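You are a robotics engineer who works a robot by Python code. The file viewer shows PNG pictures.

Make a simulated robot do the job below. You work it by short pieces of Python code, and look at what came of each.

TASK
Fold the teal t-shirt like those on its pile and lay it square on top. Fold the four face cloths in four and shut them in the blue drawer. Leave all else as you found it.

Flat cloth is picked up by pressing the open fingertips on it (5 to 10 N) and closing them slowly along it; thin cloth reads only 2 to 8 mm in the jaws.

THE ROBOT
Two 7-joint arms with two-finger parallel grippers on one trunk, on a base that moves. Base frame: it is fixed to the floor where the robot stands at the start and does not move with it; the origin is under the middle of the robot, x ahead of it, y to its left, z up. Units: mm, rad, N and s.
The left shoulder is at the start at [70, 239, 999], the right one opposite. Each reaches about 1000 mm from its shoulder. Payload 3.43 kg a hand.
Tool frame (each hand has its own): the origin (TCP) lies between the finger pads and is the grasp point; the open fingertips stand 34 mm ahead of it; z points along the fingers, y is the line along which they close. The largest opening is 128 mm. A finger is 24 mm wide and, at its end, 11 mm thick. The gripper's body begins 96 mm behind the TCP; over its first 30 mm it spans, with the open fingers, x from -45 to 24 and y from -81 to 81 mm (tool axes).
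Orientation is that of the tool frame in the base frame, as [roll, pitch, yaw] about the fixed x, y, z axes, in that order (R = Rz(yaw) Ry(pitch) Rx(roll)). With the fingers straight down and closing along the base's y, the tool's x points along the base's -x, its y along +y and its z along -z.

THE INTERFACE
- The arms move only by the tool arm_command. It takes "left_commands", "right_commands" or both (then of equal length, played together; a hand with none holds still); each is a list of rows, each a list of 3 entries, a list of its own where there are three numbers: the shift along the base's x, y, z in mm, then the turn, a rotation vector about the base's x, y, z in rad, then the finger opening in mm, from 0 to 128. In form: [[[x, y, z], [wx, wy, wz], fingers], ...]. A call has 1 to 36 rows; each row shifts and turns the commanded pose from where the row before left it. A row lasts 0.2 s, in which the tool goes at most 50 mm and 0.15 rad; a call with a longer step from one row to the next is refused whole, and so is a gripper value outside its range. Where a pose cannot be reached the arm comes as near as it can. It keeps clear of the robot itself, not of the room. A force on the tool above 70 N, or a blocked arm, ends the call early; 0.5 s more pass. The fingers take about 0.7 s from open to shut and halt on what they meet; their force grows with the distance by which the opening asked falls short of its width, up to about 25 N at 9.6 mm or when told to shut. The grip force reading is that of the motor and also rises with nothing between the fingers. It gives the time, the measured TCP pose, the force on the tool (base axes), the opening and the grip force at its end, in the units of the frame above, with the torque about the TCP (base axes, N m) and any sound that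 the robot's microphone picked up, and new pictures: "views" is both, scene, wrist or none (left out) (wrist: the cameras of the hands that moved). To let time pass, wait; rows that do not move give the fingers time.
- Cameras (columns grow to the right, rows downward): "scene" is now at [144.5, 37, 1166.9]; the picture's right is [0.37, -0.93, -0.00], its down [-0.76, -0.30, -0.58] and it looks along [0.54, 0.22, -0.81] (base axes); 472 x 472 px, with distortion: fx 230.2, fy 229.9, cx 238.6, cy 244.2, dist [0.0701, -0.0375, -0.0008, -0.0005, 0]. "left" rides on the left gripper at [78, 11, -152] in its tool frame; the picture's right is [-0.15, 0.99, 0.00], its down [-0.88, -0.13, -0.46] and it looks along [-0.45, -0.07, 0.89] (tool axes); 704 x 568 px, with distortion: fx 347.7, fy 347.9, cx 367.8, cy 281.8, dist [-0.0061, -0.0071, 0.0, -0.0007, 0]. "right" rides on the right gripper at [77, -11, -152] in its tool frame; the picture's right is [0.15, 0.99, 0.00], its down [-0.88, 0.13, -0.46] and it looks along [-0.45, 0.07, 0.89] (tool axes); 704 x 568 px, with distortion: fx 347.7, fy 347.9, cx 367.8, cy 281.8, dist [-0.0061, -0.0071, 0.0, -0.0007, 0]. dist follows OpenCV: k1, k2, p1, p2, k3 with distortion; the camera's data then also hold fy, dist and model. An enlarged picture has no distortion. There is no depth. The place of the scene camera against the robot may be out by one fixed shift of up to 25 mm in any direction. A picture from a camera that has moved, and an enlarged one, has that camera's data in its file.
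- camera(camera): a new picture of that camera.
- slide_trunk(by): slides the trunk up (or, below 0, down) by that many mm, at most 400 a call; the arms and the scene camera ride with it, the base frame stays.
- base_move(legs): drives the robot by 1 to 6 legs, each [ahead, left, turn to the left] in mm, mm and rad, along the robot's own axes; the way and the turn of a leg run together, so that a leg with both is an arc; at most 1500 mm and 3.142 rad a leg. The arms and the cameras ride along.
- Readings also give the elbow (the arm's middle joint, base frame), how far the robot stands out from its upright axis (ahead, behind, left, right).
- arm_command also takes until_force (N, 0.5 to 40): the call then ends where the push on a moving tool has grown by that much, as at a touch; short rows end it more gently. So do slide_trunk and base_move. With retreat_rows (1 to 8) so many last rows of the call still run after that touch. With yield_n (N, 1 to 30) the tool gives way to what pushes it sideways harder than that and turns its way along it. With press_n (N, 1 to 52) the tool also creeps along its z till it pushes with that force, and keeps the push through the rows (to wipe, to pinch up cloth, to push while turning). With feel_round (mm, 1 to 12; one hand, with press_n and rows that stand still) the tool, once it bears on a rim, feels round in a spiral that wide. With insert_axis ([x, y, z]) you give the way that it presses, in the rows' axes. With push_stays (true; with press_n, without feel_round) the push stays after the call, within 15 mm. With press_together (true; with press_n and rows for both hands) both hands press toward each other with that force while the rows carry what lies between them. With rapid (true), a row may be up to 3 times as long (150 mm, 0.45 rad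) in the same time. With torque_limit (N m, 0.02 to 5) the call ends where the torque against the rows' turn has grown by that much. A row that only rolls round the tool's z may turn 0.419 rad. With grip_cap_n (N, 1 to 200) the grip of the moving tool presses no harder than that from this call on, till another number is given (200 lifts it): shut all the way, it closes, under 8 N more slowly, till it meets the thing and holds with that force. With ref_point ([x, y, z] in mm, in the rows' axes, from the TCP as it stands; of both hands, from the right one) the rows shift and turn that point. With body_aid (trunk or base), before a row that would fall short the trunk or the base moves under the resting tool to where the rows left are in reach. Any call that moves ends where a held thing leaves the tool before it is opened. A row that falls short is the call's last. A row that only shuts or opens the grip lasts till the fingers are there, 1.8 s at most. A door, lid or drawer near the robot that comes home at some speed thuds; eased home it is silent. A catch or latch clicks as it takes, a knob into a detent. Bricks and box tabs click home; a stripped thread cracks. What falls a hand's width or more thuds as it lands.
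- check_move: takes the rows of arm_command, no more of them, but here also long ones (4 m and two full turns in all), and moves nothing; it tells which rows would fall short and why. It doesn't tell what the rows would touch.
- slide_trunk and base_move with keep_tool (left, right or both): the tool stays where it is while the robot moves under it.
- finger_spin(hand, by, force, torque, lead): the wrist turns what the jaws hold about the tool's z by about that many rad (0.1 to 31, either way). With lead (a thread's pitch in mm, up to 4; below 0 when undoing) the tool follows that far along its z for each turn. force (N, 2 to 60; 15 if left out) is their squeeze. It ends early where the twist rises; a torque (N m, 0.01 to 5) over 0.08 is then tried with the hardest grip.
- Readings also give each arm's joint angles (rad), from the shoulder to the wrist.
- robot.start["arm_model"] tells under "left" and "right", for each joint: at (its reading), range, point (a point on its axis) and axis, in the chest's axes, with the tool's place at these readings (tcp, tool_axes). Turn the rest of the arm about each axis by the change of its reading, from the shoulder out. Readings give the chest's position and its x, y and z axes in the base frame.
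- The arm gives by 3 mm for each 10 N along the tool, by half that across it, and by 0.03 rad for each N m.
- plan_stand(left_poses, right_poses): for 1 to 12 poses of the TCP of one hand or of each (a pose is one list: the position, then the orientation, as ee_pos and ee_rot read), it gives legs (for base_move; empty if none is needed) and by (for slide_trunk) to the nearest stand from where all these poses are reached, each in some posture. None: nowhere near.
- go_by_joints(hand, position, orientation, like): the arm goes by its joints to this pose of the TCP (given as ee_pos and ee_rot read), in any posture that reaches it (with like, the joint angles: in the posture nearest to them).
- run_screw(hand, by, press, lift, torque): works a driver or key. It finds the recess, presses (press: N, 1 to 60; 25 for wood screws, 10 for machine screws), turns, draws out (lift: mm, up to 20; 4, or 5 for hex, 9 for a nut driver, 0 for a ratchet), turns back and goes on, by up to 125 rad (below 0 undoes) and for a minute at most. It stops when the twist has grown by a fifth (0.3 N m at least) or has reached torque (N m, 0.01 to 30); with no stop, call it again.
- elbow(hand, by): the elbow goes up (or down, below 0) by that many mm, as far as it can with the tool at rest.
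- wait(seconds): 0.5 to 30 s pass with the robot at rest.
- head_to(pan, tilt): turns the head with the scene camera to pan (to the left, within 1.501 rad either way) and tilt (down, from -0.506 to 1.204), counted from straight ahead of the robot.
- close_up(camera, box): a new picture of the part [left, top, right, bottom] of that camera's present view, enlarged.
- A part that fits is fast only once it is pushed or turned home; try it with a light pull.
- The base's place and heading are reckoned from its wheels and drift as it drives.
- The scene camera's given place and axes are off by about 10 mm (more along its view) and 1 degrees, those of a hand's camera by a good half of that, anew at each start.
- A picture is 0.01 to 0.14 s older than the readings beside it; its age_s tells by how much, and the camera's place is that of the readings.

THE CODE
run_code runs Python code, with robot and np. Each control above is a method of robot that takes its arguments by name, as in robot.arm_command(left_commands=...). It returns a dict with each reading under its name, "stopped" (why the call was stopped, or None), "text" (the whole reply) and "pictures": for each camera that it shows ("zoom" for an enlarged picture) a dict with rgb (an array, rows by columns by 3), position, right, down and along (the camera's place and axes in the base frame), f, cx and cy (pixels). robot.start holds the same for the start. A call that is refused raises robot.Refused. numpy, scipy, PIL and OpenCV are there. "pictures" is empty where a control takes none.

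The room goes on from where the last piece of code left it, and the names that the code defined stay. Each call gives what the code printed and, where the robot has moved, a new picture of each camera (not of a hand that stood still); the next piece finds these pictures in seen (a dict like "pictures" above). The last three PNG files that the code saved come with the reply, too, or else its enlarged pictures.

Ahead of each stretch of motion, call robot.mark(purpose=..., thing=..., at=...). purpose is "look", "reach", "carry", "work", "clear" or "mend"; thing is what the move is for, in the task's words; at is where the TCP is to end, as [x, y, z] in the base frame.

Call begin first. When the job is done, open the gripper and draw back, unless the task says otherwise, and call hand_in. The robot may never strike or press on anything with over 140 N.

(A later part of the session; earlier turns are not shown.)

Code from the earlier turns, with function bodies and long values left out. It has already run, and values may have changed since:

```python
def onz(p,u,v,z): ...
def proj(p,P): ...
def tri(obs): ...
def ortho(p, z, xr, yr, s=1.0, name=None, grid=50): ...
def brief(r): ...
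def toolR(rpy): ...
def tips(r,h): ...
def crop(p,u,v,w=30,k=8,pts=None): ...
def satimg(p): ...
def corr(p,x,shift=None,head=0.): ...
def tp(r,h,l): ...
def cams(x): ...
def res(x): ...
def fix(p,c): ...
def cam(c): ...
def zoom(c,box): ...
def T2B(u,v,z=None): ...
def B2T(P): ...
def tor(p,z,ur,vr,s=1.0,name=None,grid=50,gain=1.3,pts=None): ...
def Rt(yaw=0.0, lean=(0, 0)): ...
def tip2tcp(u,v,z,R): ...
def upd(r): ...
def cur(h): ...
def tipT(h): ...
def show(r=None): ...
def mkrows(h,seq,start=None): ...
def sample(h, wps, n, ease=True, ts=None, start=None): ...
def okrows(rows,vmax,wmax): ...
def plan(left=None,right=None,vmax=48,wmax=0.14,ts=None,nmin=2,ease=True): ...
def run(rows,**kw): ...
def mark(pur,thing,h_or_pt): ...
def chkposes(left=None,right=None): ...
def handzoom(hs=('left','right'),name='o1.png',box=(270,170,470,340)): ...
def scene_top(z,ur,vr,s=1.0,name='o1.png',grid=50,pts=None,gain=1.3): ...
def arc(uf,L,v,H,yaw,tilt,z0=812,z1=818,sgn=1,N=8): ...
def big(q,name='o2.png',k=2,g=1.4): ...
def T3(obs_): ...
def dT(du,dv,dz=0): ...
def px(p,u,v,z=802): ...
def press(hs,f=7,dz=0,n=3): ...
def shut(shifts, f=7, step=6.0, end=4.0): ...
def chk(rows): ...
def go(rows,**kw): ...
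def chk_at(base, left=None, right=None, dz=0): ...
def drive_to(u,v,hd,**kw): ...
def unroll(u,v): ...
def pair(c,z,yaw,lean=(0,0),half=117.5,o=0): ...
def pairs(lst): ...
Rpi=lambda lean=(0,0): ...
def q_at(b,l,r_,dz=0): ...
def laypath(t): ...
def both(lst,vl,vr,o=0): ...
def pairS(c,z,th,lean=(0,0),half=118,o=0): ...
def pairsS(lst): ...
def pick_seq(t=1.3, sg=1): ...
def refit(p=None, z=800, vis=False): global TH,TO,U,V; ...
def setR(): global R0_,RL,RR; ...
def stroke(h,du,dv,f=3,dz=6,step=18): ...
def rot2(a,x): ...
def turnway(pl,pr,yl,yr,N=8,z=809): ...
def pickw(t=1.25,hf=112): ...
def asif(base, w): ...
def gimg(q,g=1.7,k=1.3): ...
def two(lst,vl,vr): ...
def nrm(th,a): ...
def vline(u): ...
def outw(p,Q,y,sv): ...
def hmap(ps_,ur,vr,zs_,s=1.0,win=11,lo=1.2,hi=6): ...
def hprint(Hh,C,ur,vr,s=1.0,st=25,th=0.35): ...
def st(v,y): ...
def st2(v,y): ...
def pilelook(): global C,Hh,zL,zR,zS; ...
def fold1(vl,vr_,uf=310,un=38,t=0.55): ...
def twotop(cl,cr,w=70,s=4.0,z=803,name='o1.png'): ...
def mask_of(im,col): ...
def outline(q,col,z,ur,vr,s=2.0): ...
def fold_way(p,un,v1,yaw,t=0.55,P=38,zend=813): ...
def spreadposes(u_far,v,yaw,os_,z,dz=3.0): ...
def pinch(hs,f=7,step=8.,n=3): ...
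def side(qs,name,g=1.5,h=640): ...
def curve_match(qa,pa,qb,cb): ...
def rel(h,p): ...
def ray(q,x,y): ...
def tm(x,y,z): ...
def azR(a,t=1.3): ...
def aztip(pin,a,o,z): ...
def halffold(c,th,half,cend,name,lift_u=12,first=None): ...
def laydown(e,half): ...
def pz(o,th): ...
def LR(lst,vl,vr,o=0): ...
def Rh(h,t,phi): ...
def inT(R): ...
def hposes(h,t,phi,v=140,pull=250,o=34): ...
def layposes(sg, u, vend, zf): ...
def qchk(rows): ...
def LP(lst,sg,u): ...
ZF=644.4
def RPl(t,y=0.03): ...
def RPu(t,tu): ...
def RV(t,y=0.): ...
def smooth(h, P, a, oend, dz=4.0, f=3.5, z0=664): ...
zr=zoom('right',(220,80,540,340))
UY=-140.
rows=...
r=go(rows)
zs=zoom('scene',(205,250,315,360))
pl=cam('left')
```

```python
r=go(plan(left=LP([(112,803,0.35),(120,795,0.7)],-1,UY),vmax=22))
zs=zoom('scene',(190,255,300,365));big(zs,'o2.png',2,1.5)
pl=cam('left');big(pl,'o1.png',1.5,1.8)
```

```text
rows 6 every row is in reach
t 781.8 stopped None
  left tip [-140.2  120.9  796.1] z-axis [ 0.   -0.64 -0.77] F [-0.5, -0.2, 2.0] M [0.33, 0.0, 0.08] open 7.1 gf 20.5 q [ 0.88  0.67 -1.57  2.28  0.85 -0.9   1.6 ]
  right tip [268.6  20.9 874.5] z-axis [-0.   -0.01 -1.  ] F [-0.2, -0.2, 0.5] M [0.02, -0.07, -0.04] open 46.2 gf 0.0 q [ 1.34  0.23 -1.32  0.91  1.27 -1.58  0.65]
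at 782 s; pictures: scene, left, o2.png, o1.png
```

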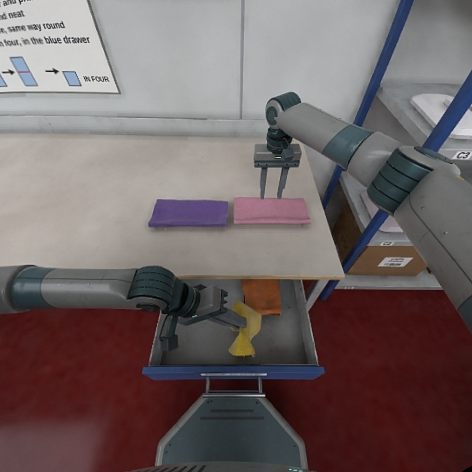

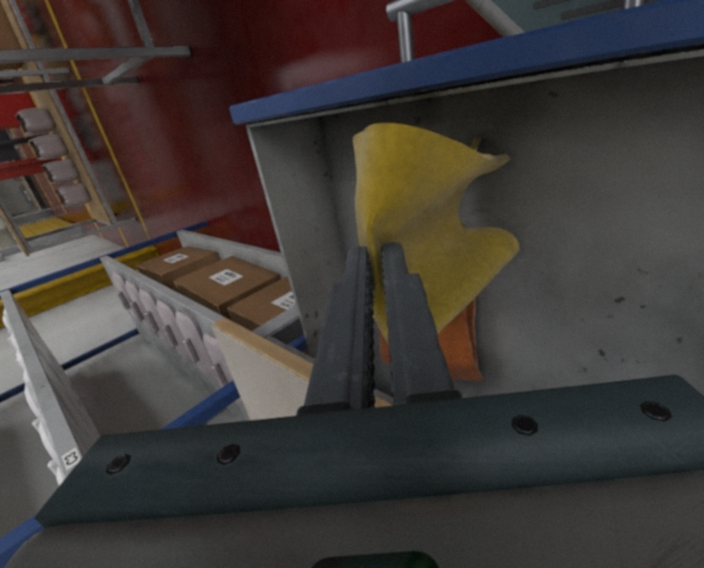

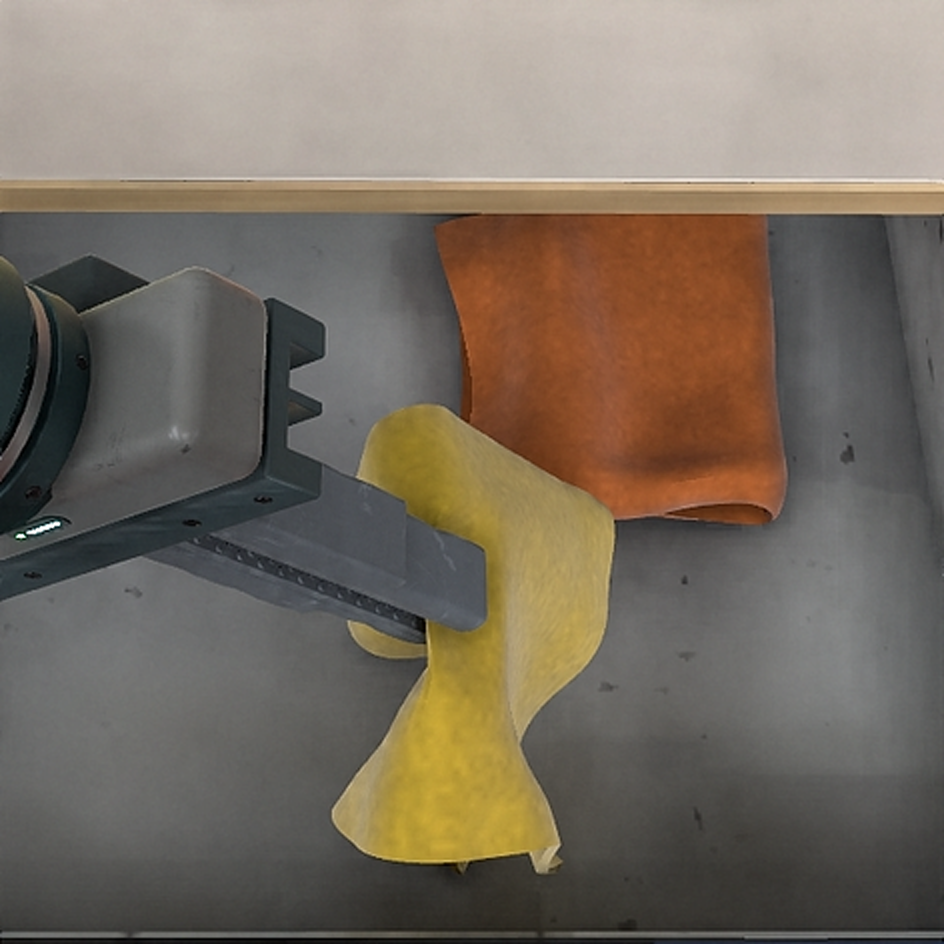

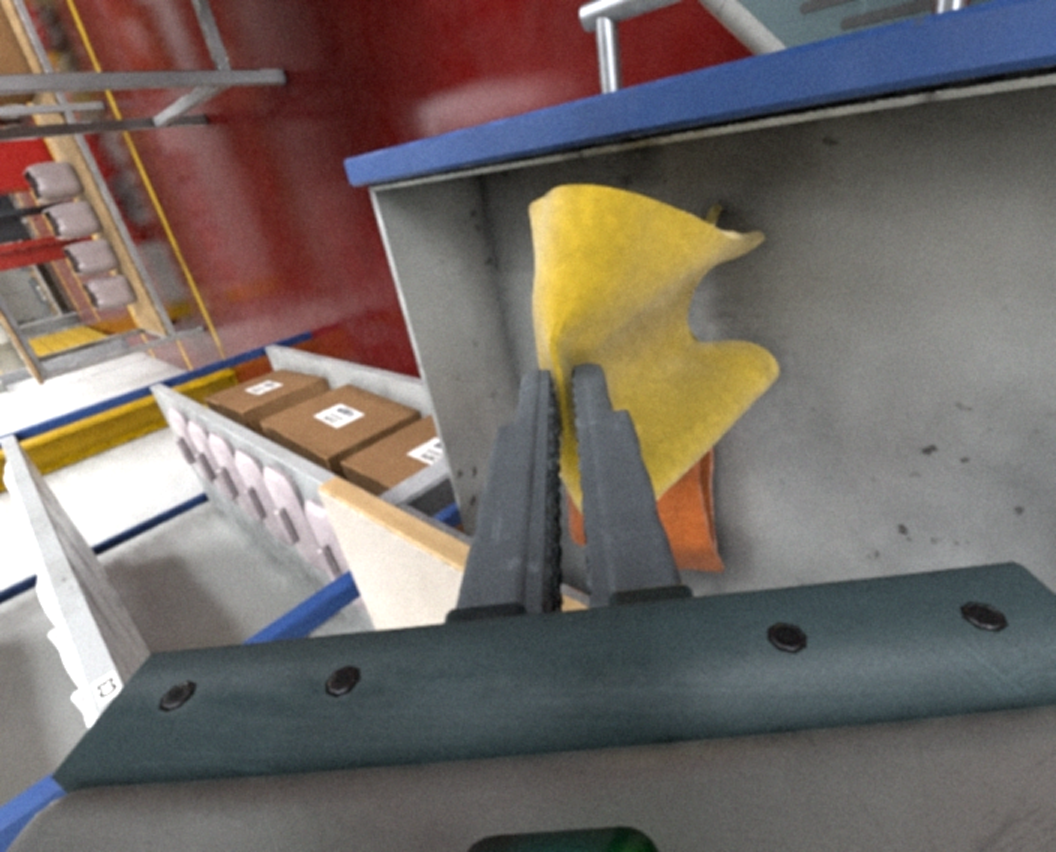

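```python
r=go(plan(left=LP([(132,778,0.7),(160,762,0.7),(190,748,0.68)],-1,UY),vmax=20))
q=scene_top(652,(-230,-30),(30,300),3.6,'o3.png',10,gain=1.7)
pl=cam('left');big(pl,'o1.png',1.5,1.8)
```

```text
rows 6 every row is in reach
t 784.1 stopped None
  left tip [-140.2  190.   747.4] z-axis [ 0.   -0.63 -0.77] F [-0.5, 0.3, 1.7] M [0.19, -0.02, 0.07] open 7.1 gf 20.4 q [ 0.84  0.83 -1.64  2.21  0.9  -0.72  1.42]
  right tip [268.4  21.3 874.7] z-axis [-0.   -0.01 -1.  ] F [0.0, -0.2, 0.6] M [0.02, -0.04, -0.04] open 46.2 gf 0.1 q [ 1.34  0.23 -1.32  0.91  1.27 -1.58  0.64]
at 784 s; pictures: scene, left, o3.png, o1.png
```

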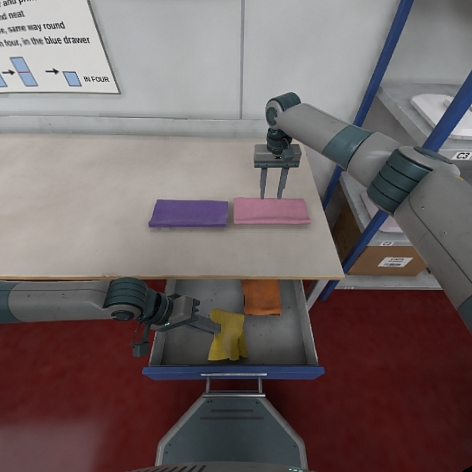

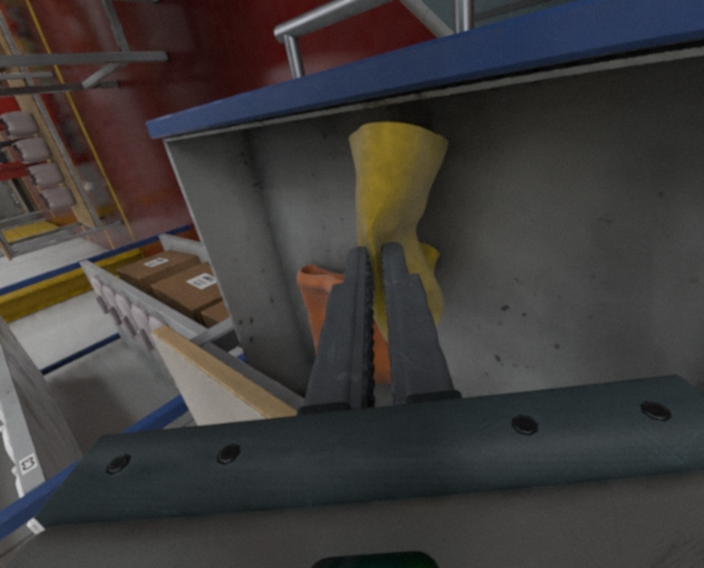

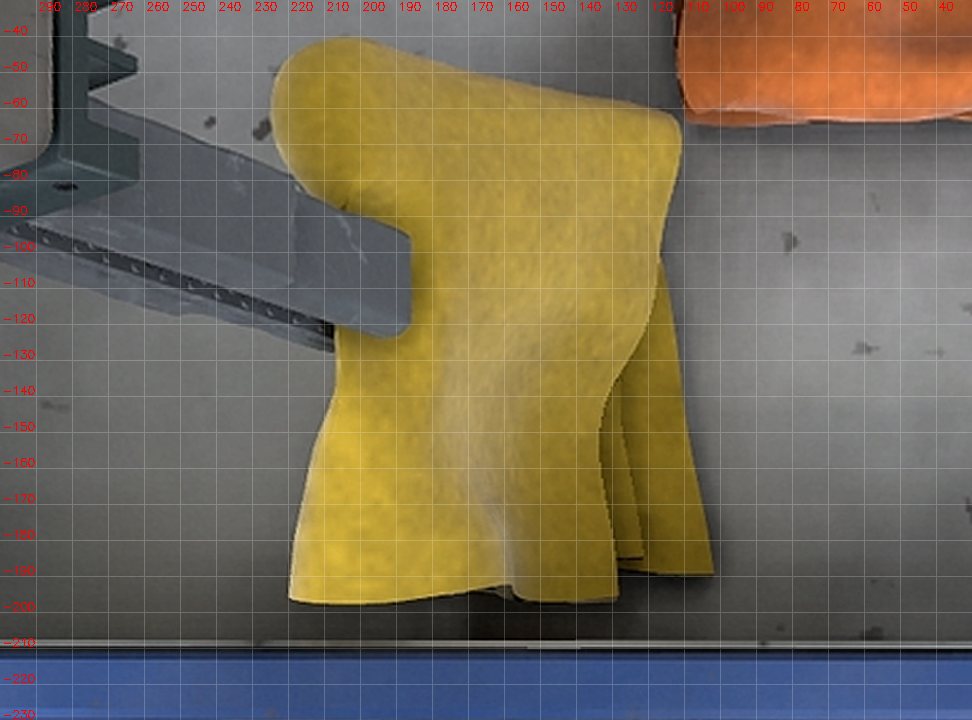

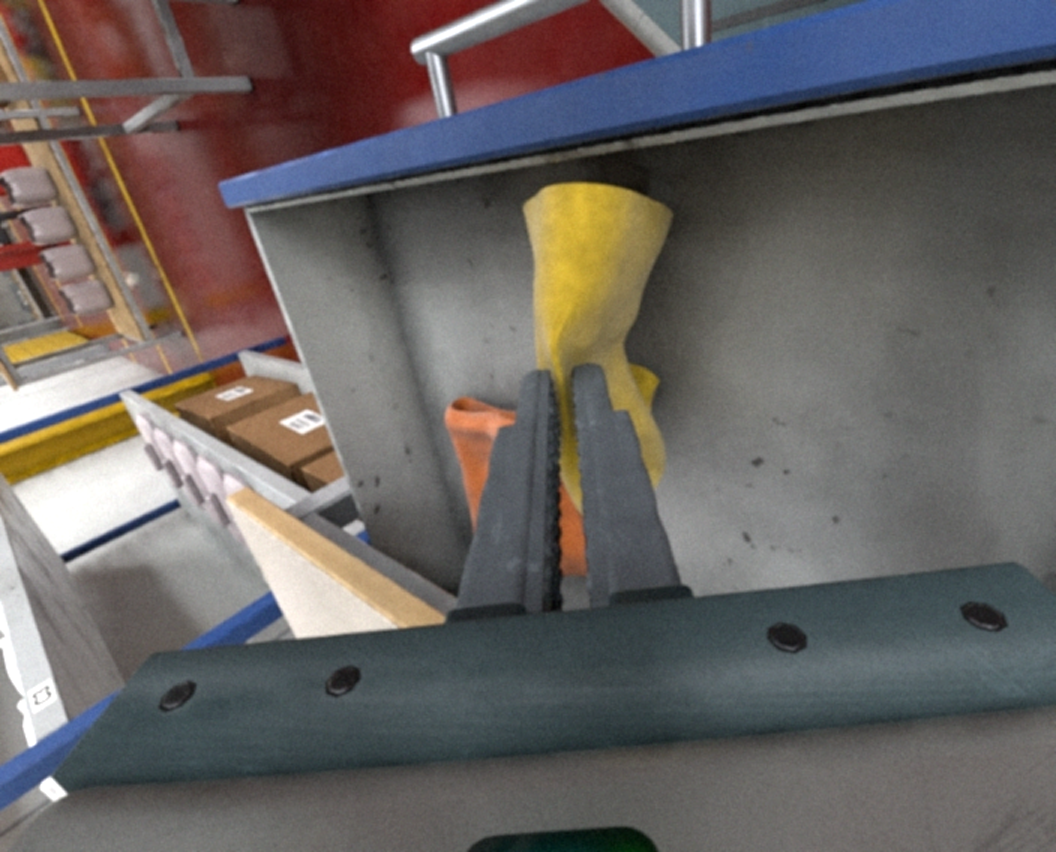

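```python
r=go(plan(left=LP([(216,722,0.64),(241,695,0.54),(256,675,0.44),(262,665,0.38)],-1,UY),vmax=20))
q=scene_top(657,(-230,-30),(70,340),3.6,'o3.png',10,gain=1.7)
pl=cam('left');big(pl,'o1.png',1.5,1.8)
```

```text
rows 7 every row is in reach
t 786.3 stopped None
  left tip [-139.8  261.8  665. ] z-axis [-0.   -0.37 -0.93] F [-0.8, 0.0, 1.3] M [-0.05, -0.14, 0.05] open 6.9 gf 19.4 q [ 0.84  0.8  -1.72  2.11  0.82 -0.93  1.44]
  right tip [268.5  21.2 874.8] z-axis [-0.   -0.01 -1.  ] F [-0.4, -0.1, 0.3] M [-0.01, -0.1, -0.04] open 46.2 gf 0.1 q [ 1.34  0.23 -1.32  0.91  1.27 -1.58  0.65]
at 786 s; pictures: scene, left, o3.png, o1.png
```

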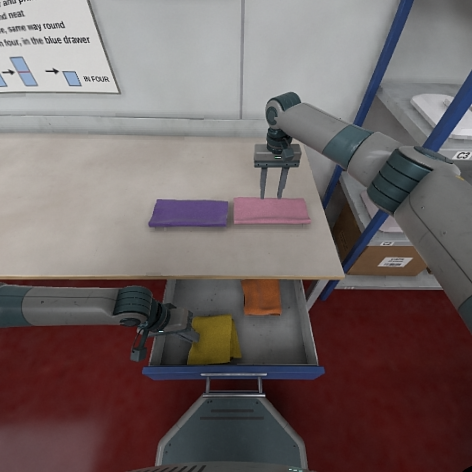

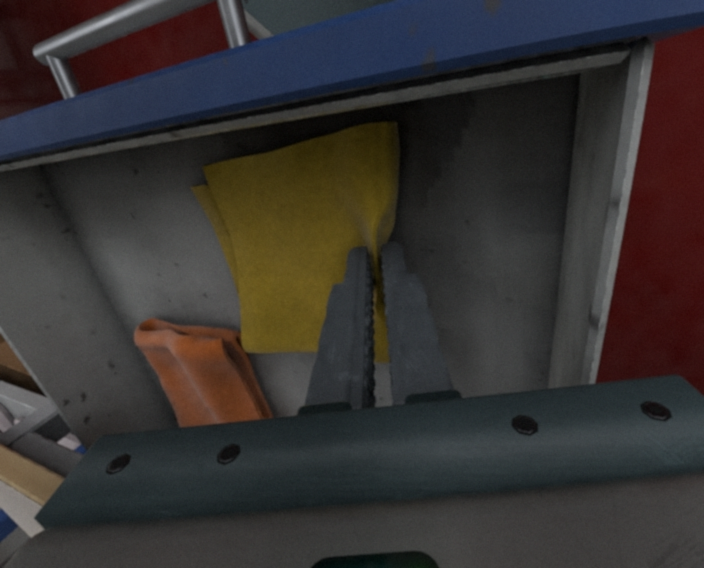

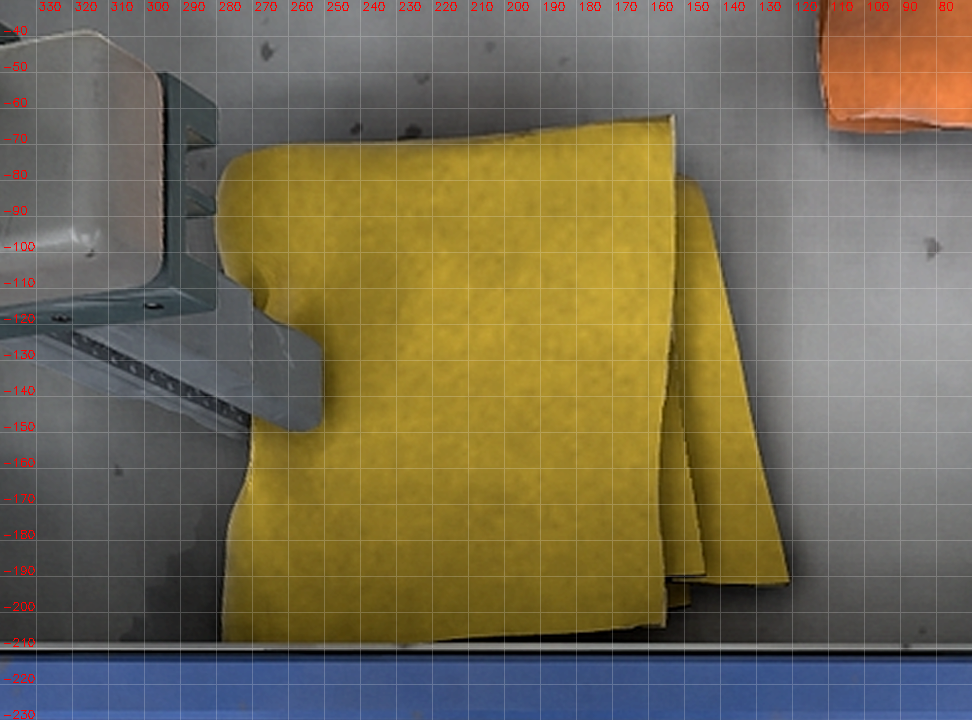

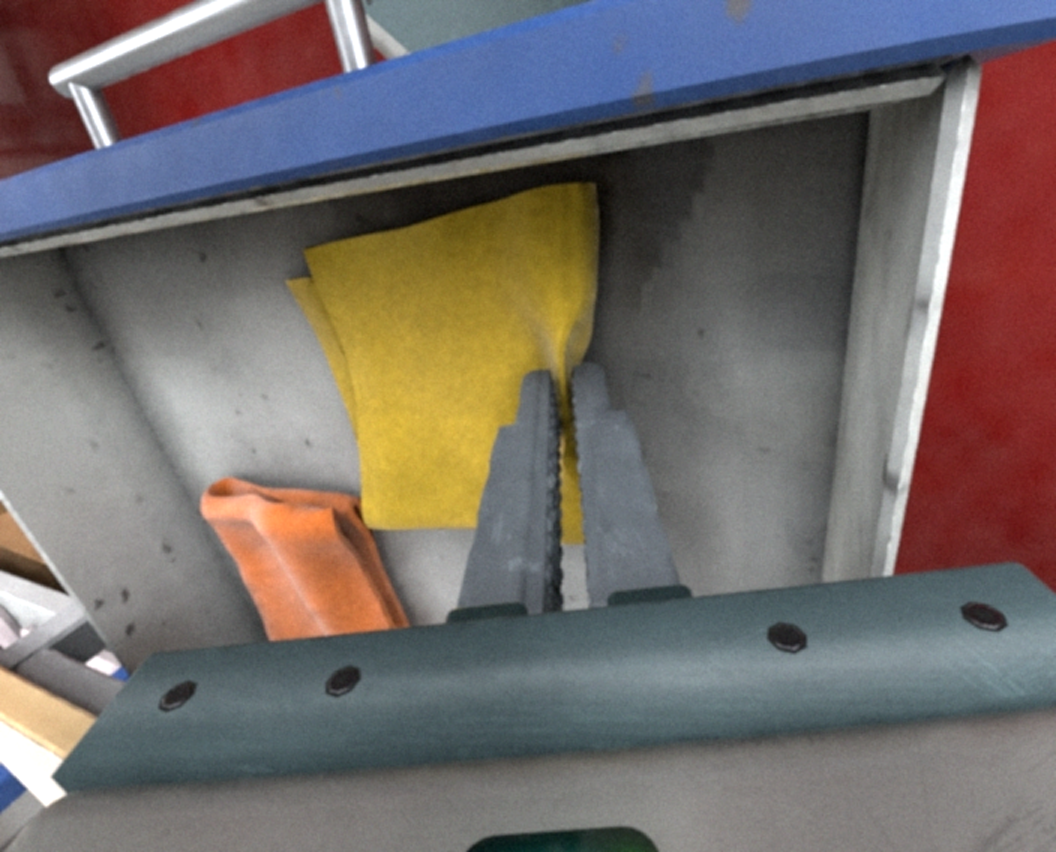

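```python
show()
```

```text
t 786.3 stopped None
  left tip [-139.8  261.8  665. ] z-axis [-0.   -0.37 -0.93] F [-0.8, 0.0, 1.3] M [-0.05, -0.14, 0.05] open 6.9 gf 19.4 q [ 0.84  0.8  -1.72  2.11  0.82 -0.93  1.44]
  right tip [268.5  21.2 874.8] z-axis [-0.   -0.01 -1.  ] F [-0.4, -0.1, 0.3] M [-0.01, -0.1, -0.04] open 46.2 gf 0.1 q [ 1.34  0.23 -1.32  0.91  1.27 -1.58  0.65]
at 786 s; pictures: none, as the robot has not moved
```

```python
scene_top(660,(-260,160),(-100,400),s=2.0,name='o1.png',grid=50)
q=cam('left'); big(q,'o2.png',k=1.5)
```

```text
at 786 s; pictures: o1.png, o2.png
```

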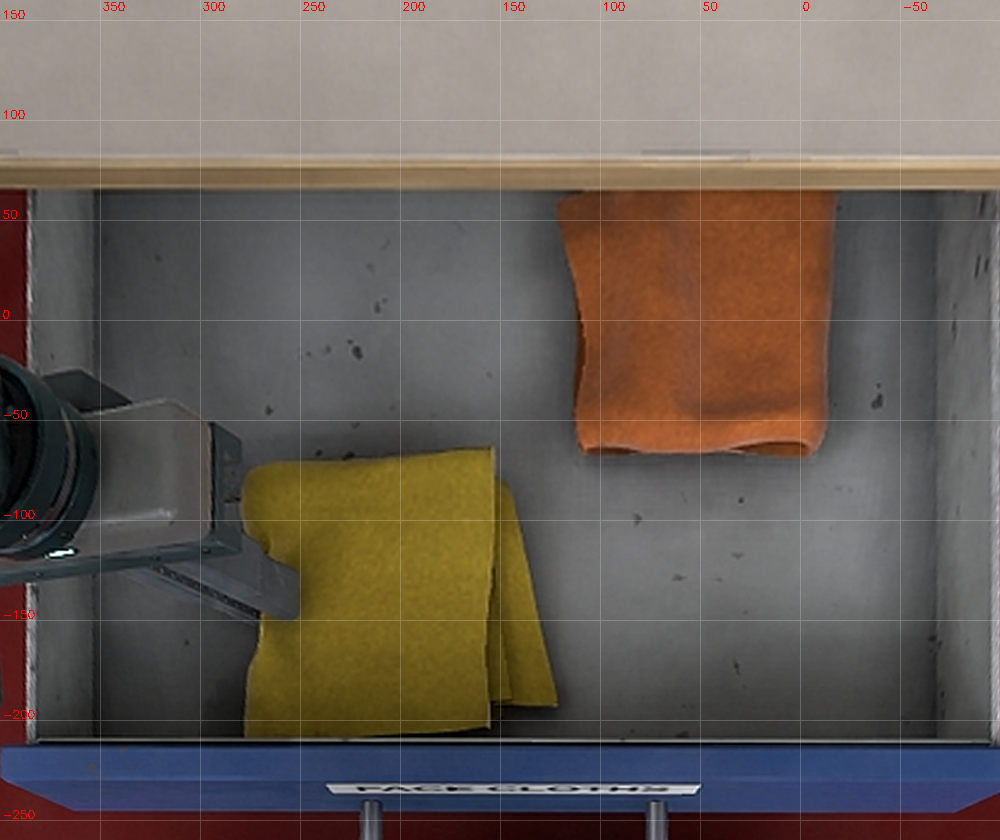

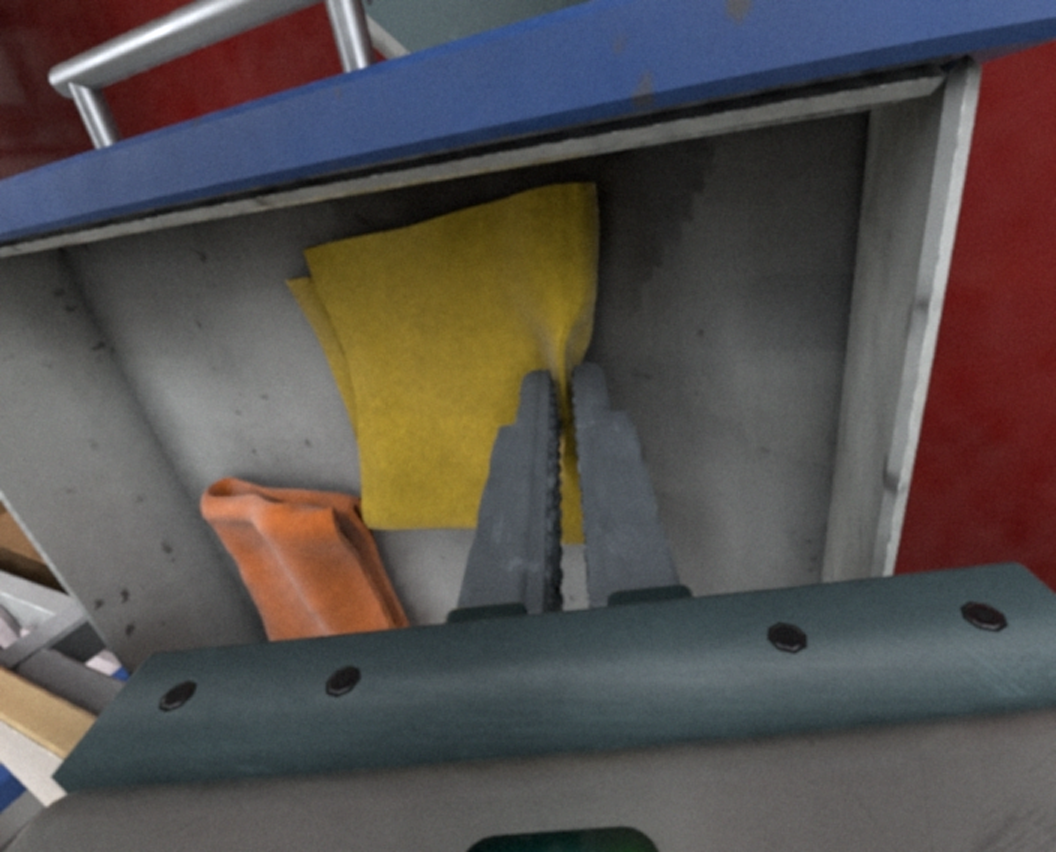

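```python
mark('clear','yellow face cloth',(-138,250,700))
r=go(plan(left=[((-139.8,263,665),Rt(0,(0,-0.36)),18),((-139.8,265,672),Rt(0,(0,-0.32)),28),((-139,258,700),Rt(0,(0.05,-0.2)),40)],vmax=20))
scene_top(655,(-260,160),(-100,400),s=2.0,name='o1.png',grid=50)
q=cam('left'); big(q,'o2.png',k=1.5)
```

```text
rows 3 every row is in reach
t 787.6 stopped None
  left tip [-138.9  258.4  700.3] z-axis [ 0.05 -0.2  -0.98] F [-1.0, 0.0, 0.9] M [0.02, -0.17, 0.03] open 39.7 gf 0.1 q [ 0.91  0.7  -1.72  2.24  0.74 -1.26  1.63]
  right tip [268.5  21.2 874.8] z-axis [-0.   -0.01 -1.  ] F [0.2, 0.1, 0.7] M [-0.02, -0.01, -0.04] open 46.2 gf 0.0 q [ 1.34  0.23 -1.32  0.91  1.27 -1.58  0.65]
at 788 s; pictures: scene, left, o1.png, o2.png
```

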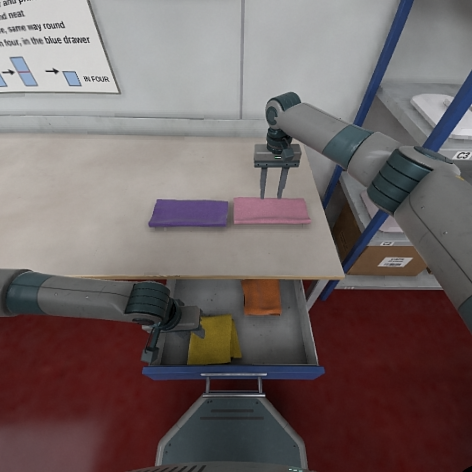

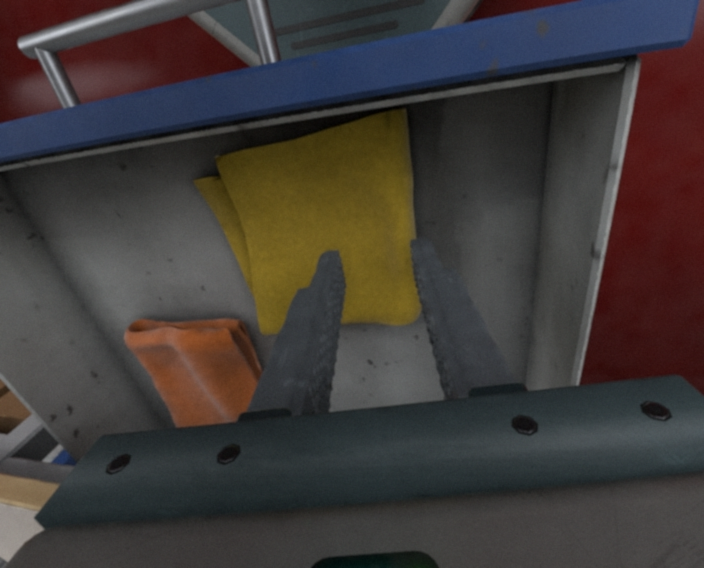

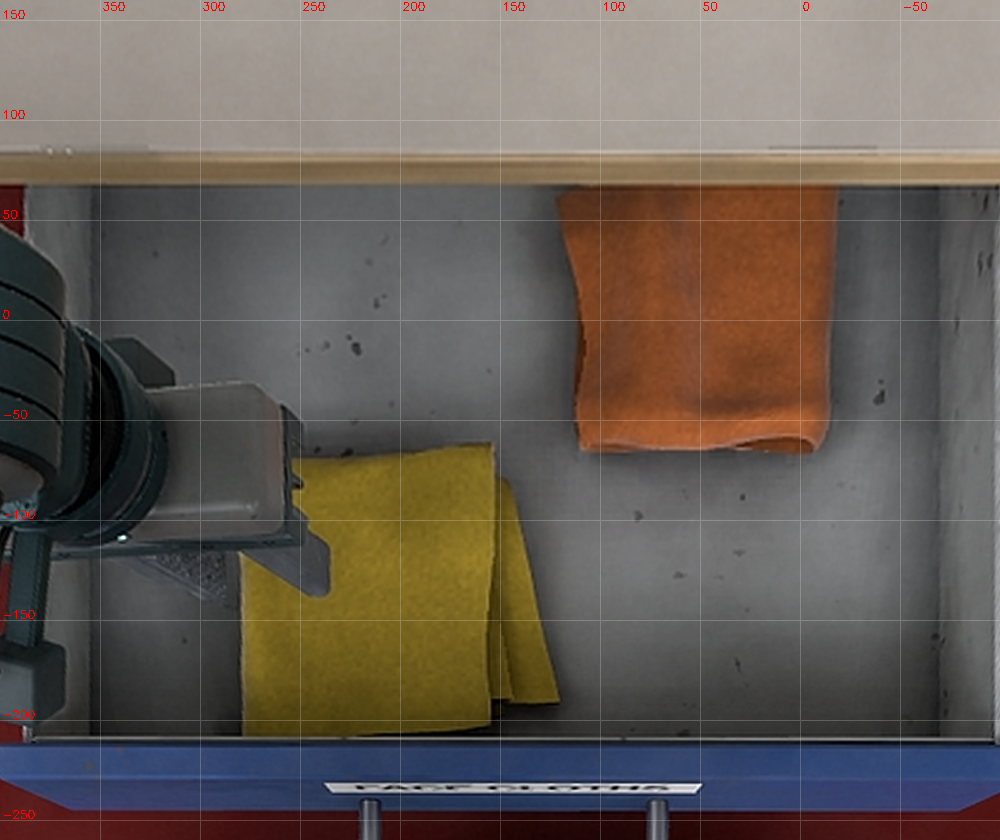

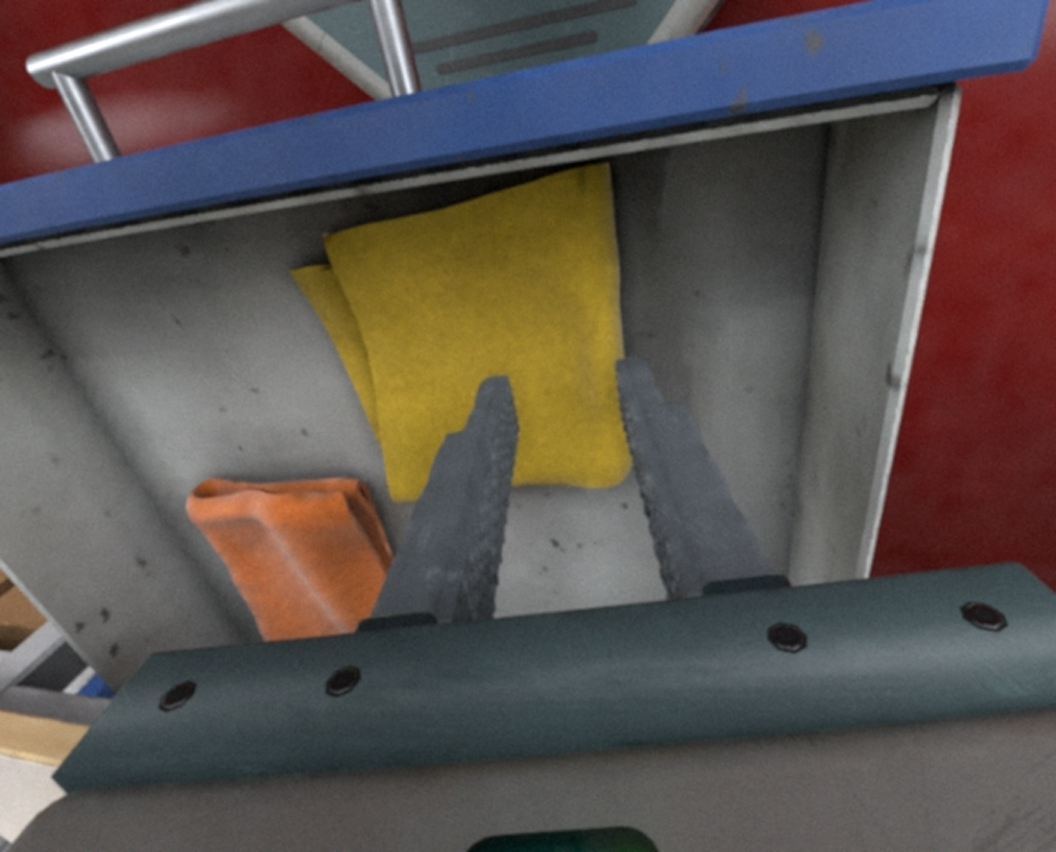

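```python
qs=scene_top(653,(-230,-40),(100,290),s=4.0,name='o1.png',grid=25,gain=1.8)
ql=zoom('left',[170,120,330,280]); 
tor(ql,653,(-230,-40),(100,290),4.0,'o2.png',25,1.6)
side([qs,ql],'o3.png',1.7)
```

```text
at 788 s; pictures: o1.png, o2.png, o3.png
```

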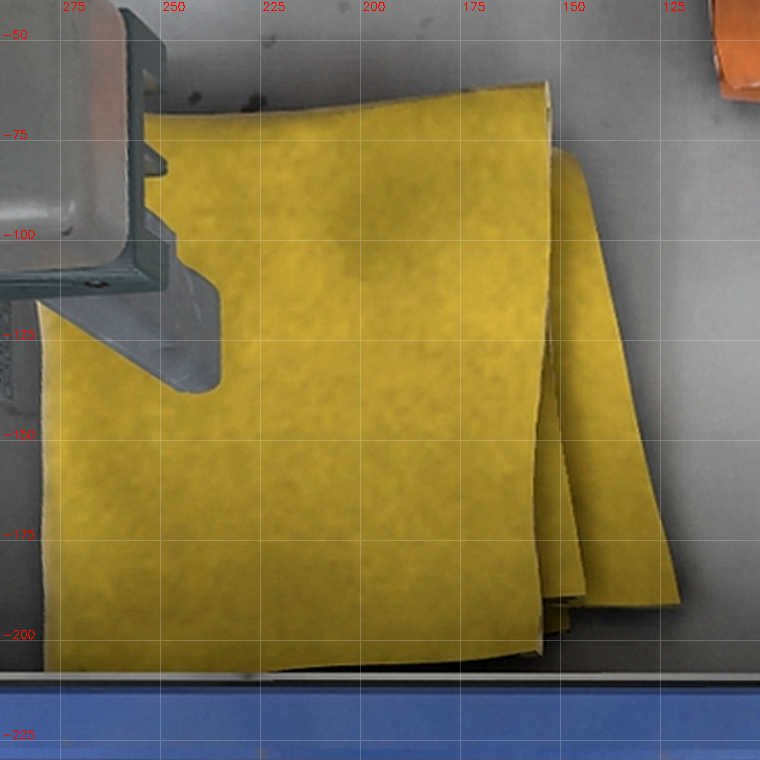

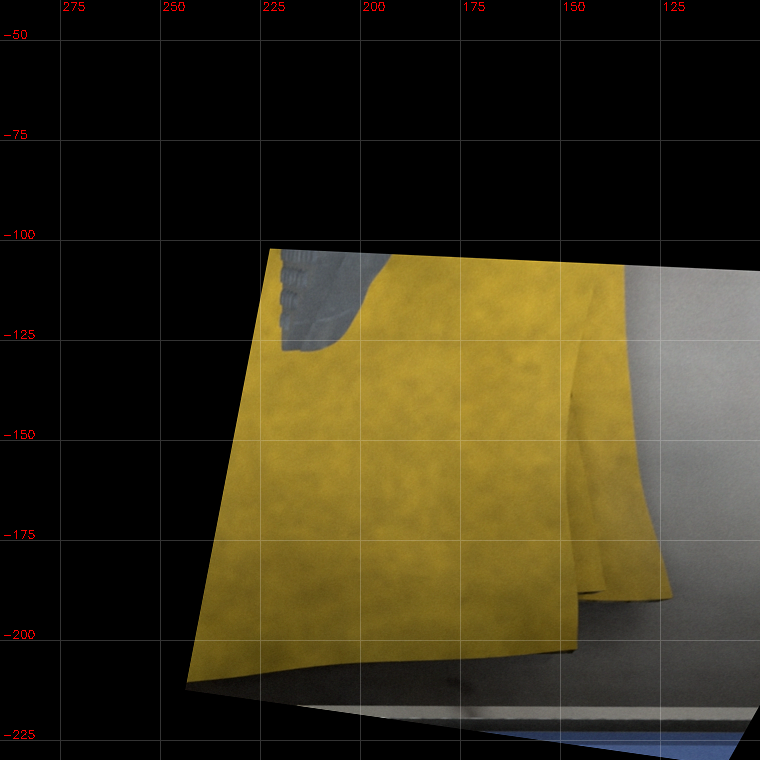

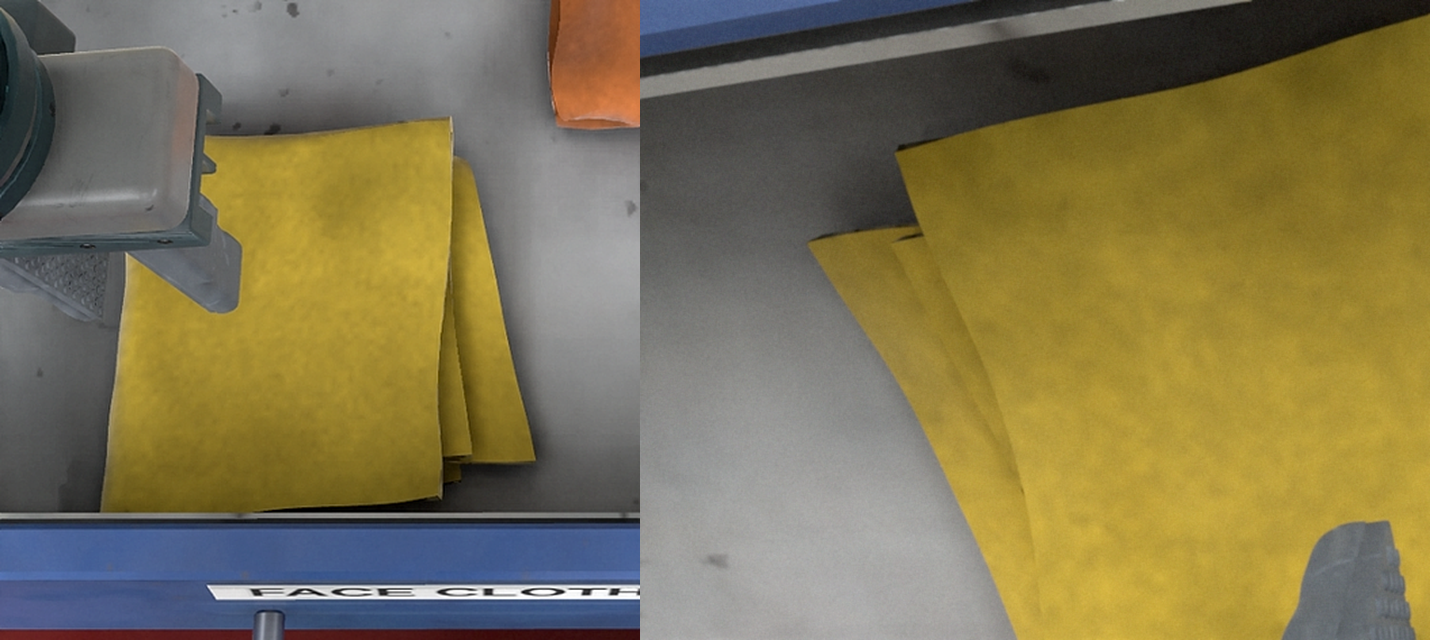

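```python
mark('reach','yellow face cloth',(-136,213,656))
r=go(plan(left=[((-138,225,690),Rt(0,(0.25,-0.05)),68),((-136,213,660),Rt(0,(0.35,0)),74)],vmax=25))
r=press(['left'],4)
z=tipT('left')[2];t0=tipT('left');print(t0)
mark('carry','yellow face cloth',(6,260,z))
rows=plan(left=[((6,260,z+1.5),Rt(0,(0.52,0)),74)],vmax=22)
r=go(rows,press_n=4)
scene_top(653,(-260,160),(-100,400),s=2.0,name='o1.png',grid=50)
```

```text
rows 5 every row is in reach
t 789.1 stopped None
  left tip [-136.4  212.3  661.6] z-axis [ 0.34  0.   -0.94] F [-1.2, 2.3, 4.1] M [-0.26, -0.07, -0.08] open 74.3 gf 0.0 q [ 0.79  0.42 -1.85  2.16  0.31 -1.64  1.86]
  right tip [268.2  20.7 874.9] z-axis [-0.   -0.01 -1.  ] F [0.5, -0.2, 0.5] M [0.02, 0.06, -0.04] open 46.2 gf 0.1 q [ 1.34  0.23 -1.32  0.91  1.27 -1.58  0.64]
t 790.0 stopped None
  left tip [-136.4  212.1  661.5] z-axis [ 0.34  0.   -0.94] F [-1.2, 2.2, 4.1] M [-0.22, -0.09, -0.06] open 74.3 gf 0.1 q [ 0.79  0.42 -1.85  2.16  0.31 -1.64  1.86]
  right tip [268.4  20.8 874.7] z-axis [-0.   -0.01 -1.  ] F [0.1, 0.3, 0.5] M [-0.08, -0.01, -0.03] open 46.2 gf 0.0 q [ 1.34  0.23 -1.32  0.91  1.27 -1.58  0.64]
[-136.389  212.089  661.473]
rows 8 every row is in reach
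t 792.2 stopped None
  left tip [ -8.4 260.1 690.3] z-axis [ 0.49  0.   -0.87] F [-1.4, 1.3, 1.0] M [-0.26, -0.11, -0.12] open 74.5 gf 0.1 q [ 0.9   0.56 -1.77  2.08  0.27 -1.48  1.72]
  right tip [268.5  20.9 874.7] z-axis [-0.   -0.01 -1.  ] F [0.1, -0.2, 0.5] M [0.02, -0.02, -0.03] open 46.2 gf 0.0 q [ 1.34  0.23 -1.32  0.91  1.27 -1.58  0.65]
at 792 s; pictures: scene, left, o1.png
```

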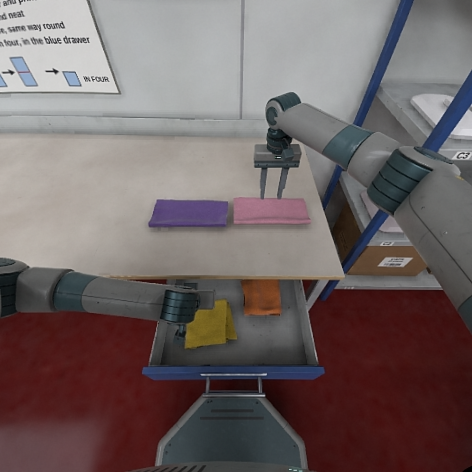

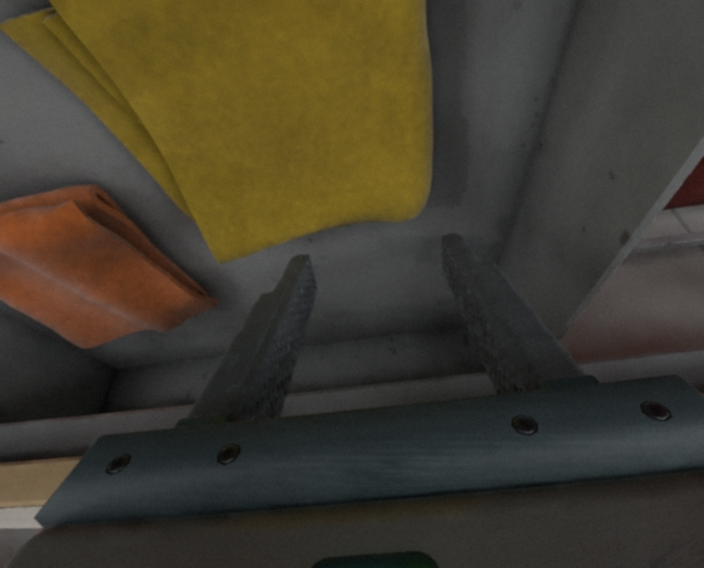

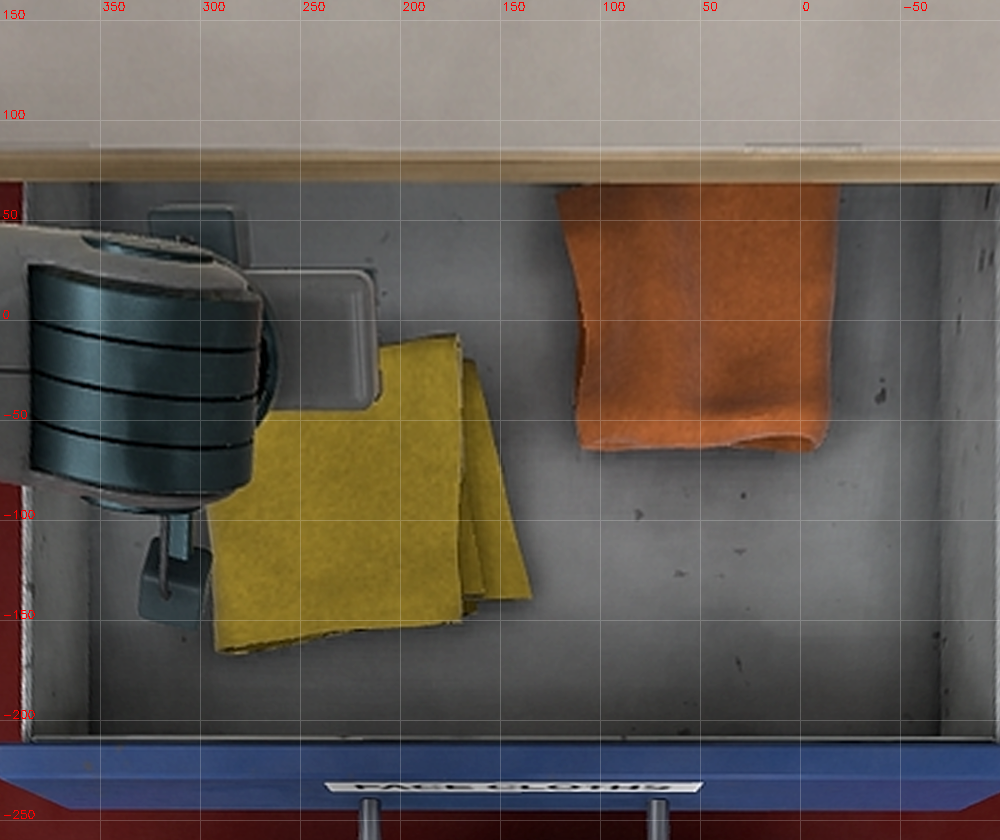

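```python
mark('mend','yellow face cloth',(-80,235,663))
r=go(plan(left=[((-62,242,684),Rt(0,(0.52,0)),74),((-80,235,664.5),Rt(0,(0.52,0)),74)],vmax=25))
r=press(['left'],4.5)
t0=tipT('left');print(t0)
mark('carry','yellow face cloth',(10,260,t0[2]))
rows=plan(left=[((10,260,t0[2]),Rt(0,(0.52,0)),74)],vmax=11)
r=go(rows,press_n=4.5)
scene_top(653,(-260,160),(-100,400),s=2.0,name='o1.png',grid=50)
```

```text
rows 4 every row is in reach
t 793.7 stopped None
  left tip [-79.3 235.1 665.2] z-axis [ 0.5  -0.   -0.87] F [-0.2, 1.4, 2.7] M [-0.23, 0.01, -0.09] open 74.3 gf 0.0 q [ 0.78  0.49 -1.83  2.13  0.12 -1.59  1.81]
  right tip [268.5  20.9 874.6] z-axis [-0.   -0.01 -1.  ] F [-0.1, -0.2, 0.2] M [0.03, -0.06, -0.04] open 46.2 gf 0.1 q [ 1.34  0.23 -1.32  0.91  1.27 -1.58  0.65]
t 794.8 stopped None
  left tip [-79.3 235.2 664.4] z-axis [ 0.5  -0.01 -0.87] F [0.0, 1.4, 3.6] M [-0.27, 0.06, -0.1] open 74.3 gf 0.0 q [ 0.78  0.49 -1.83  2.12  0.12 -1.58  1.81]
  right tip [268.3  20.7 874.7] z-axis [-0.   -0.01 -1.  ] F [-0.4, -0.2, 0.2] M [0.03, -0.12, -0.04] open 46.2 gf 0.1 q [ 1.34  0.23 -1.32  0.91  1.27 -1.58  0.65]
[-79.333 235.218 664.363]
rows 11 every row is in reach
t 797.6 stopped None
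  left tip [ -0.7 260.1 681.7] z-axis [ 0.5   0.   -0.87] F [-1.0, 0.8, 1.2] M [-0.18, -0.04, -0.08] open 74.5 gf 0.0 q [ 0.87  0.56 -1.74  2.05  0.26 -1.45  1.69]
  right tip [268.5  20.8 874.7] z-axis [-0.   -0.01 -1.  ] F [0.3, 0.1, 0.5] M [-0.03, 0.01, -0.05] open 46.2 gf 0.0 q [ 1.34  0.23 -1.32  0.91  1.27 -1.58  0.65]
at 798 s; pictures: scene, left, o1.png
```

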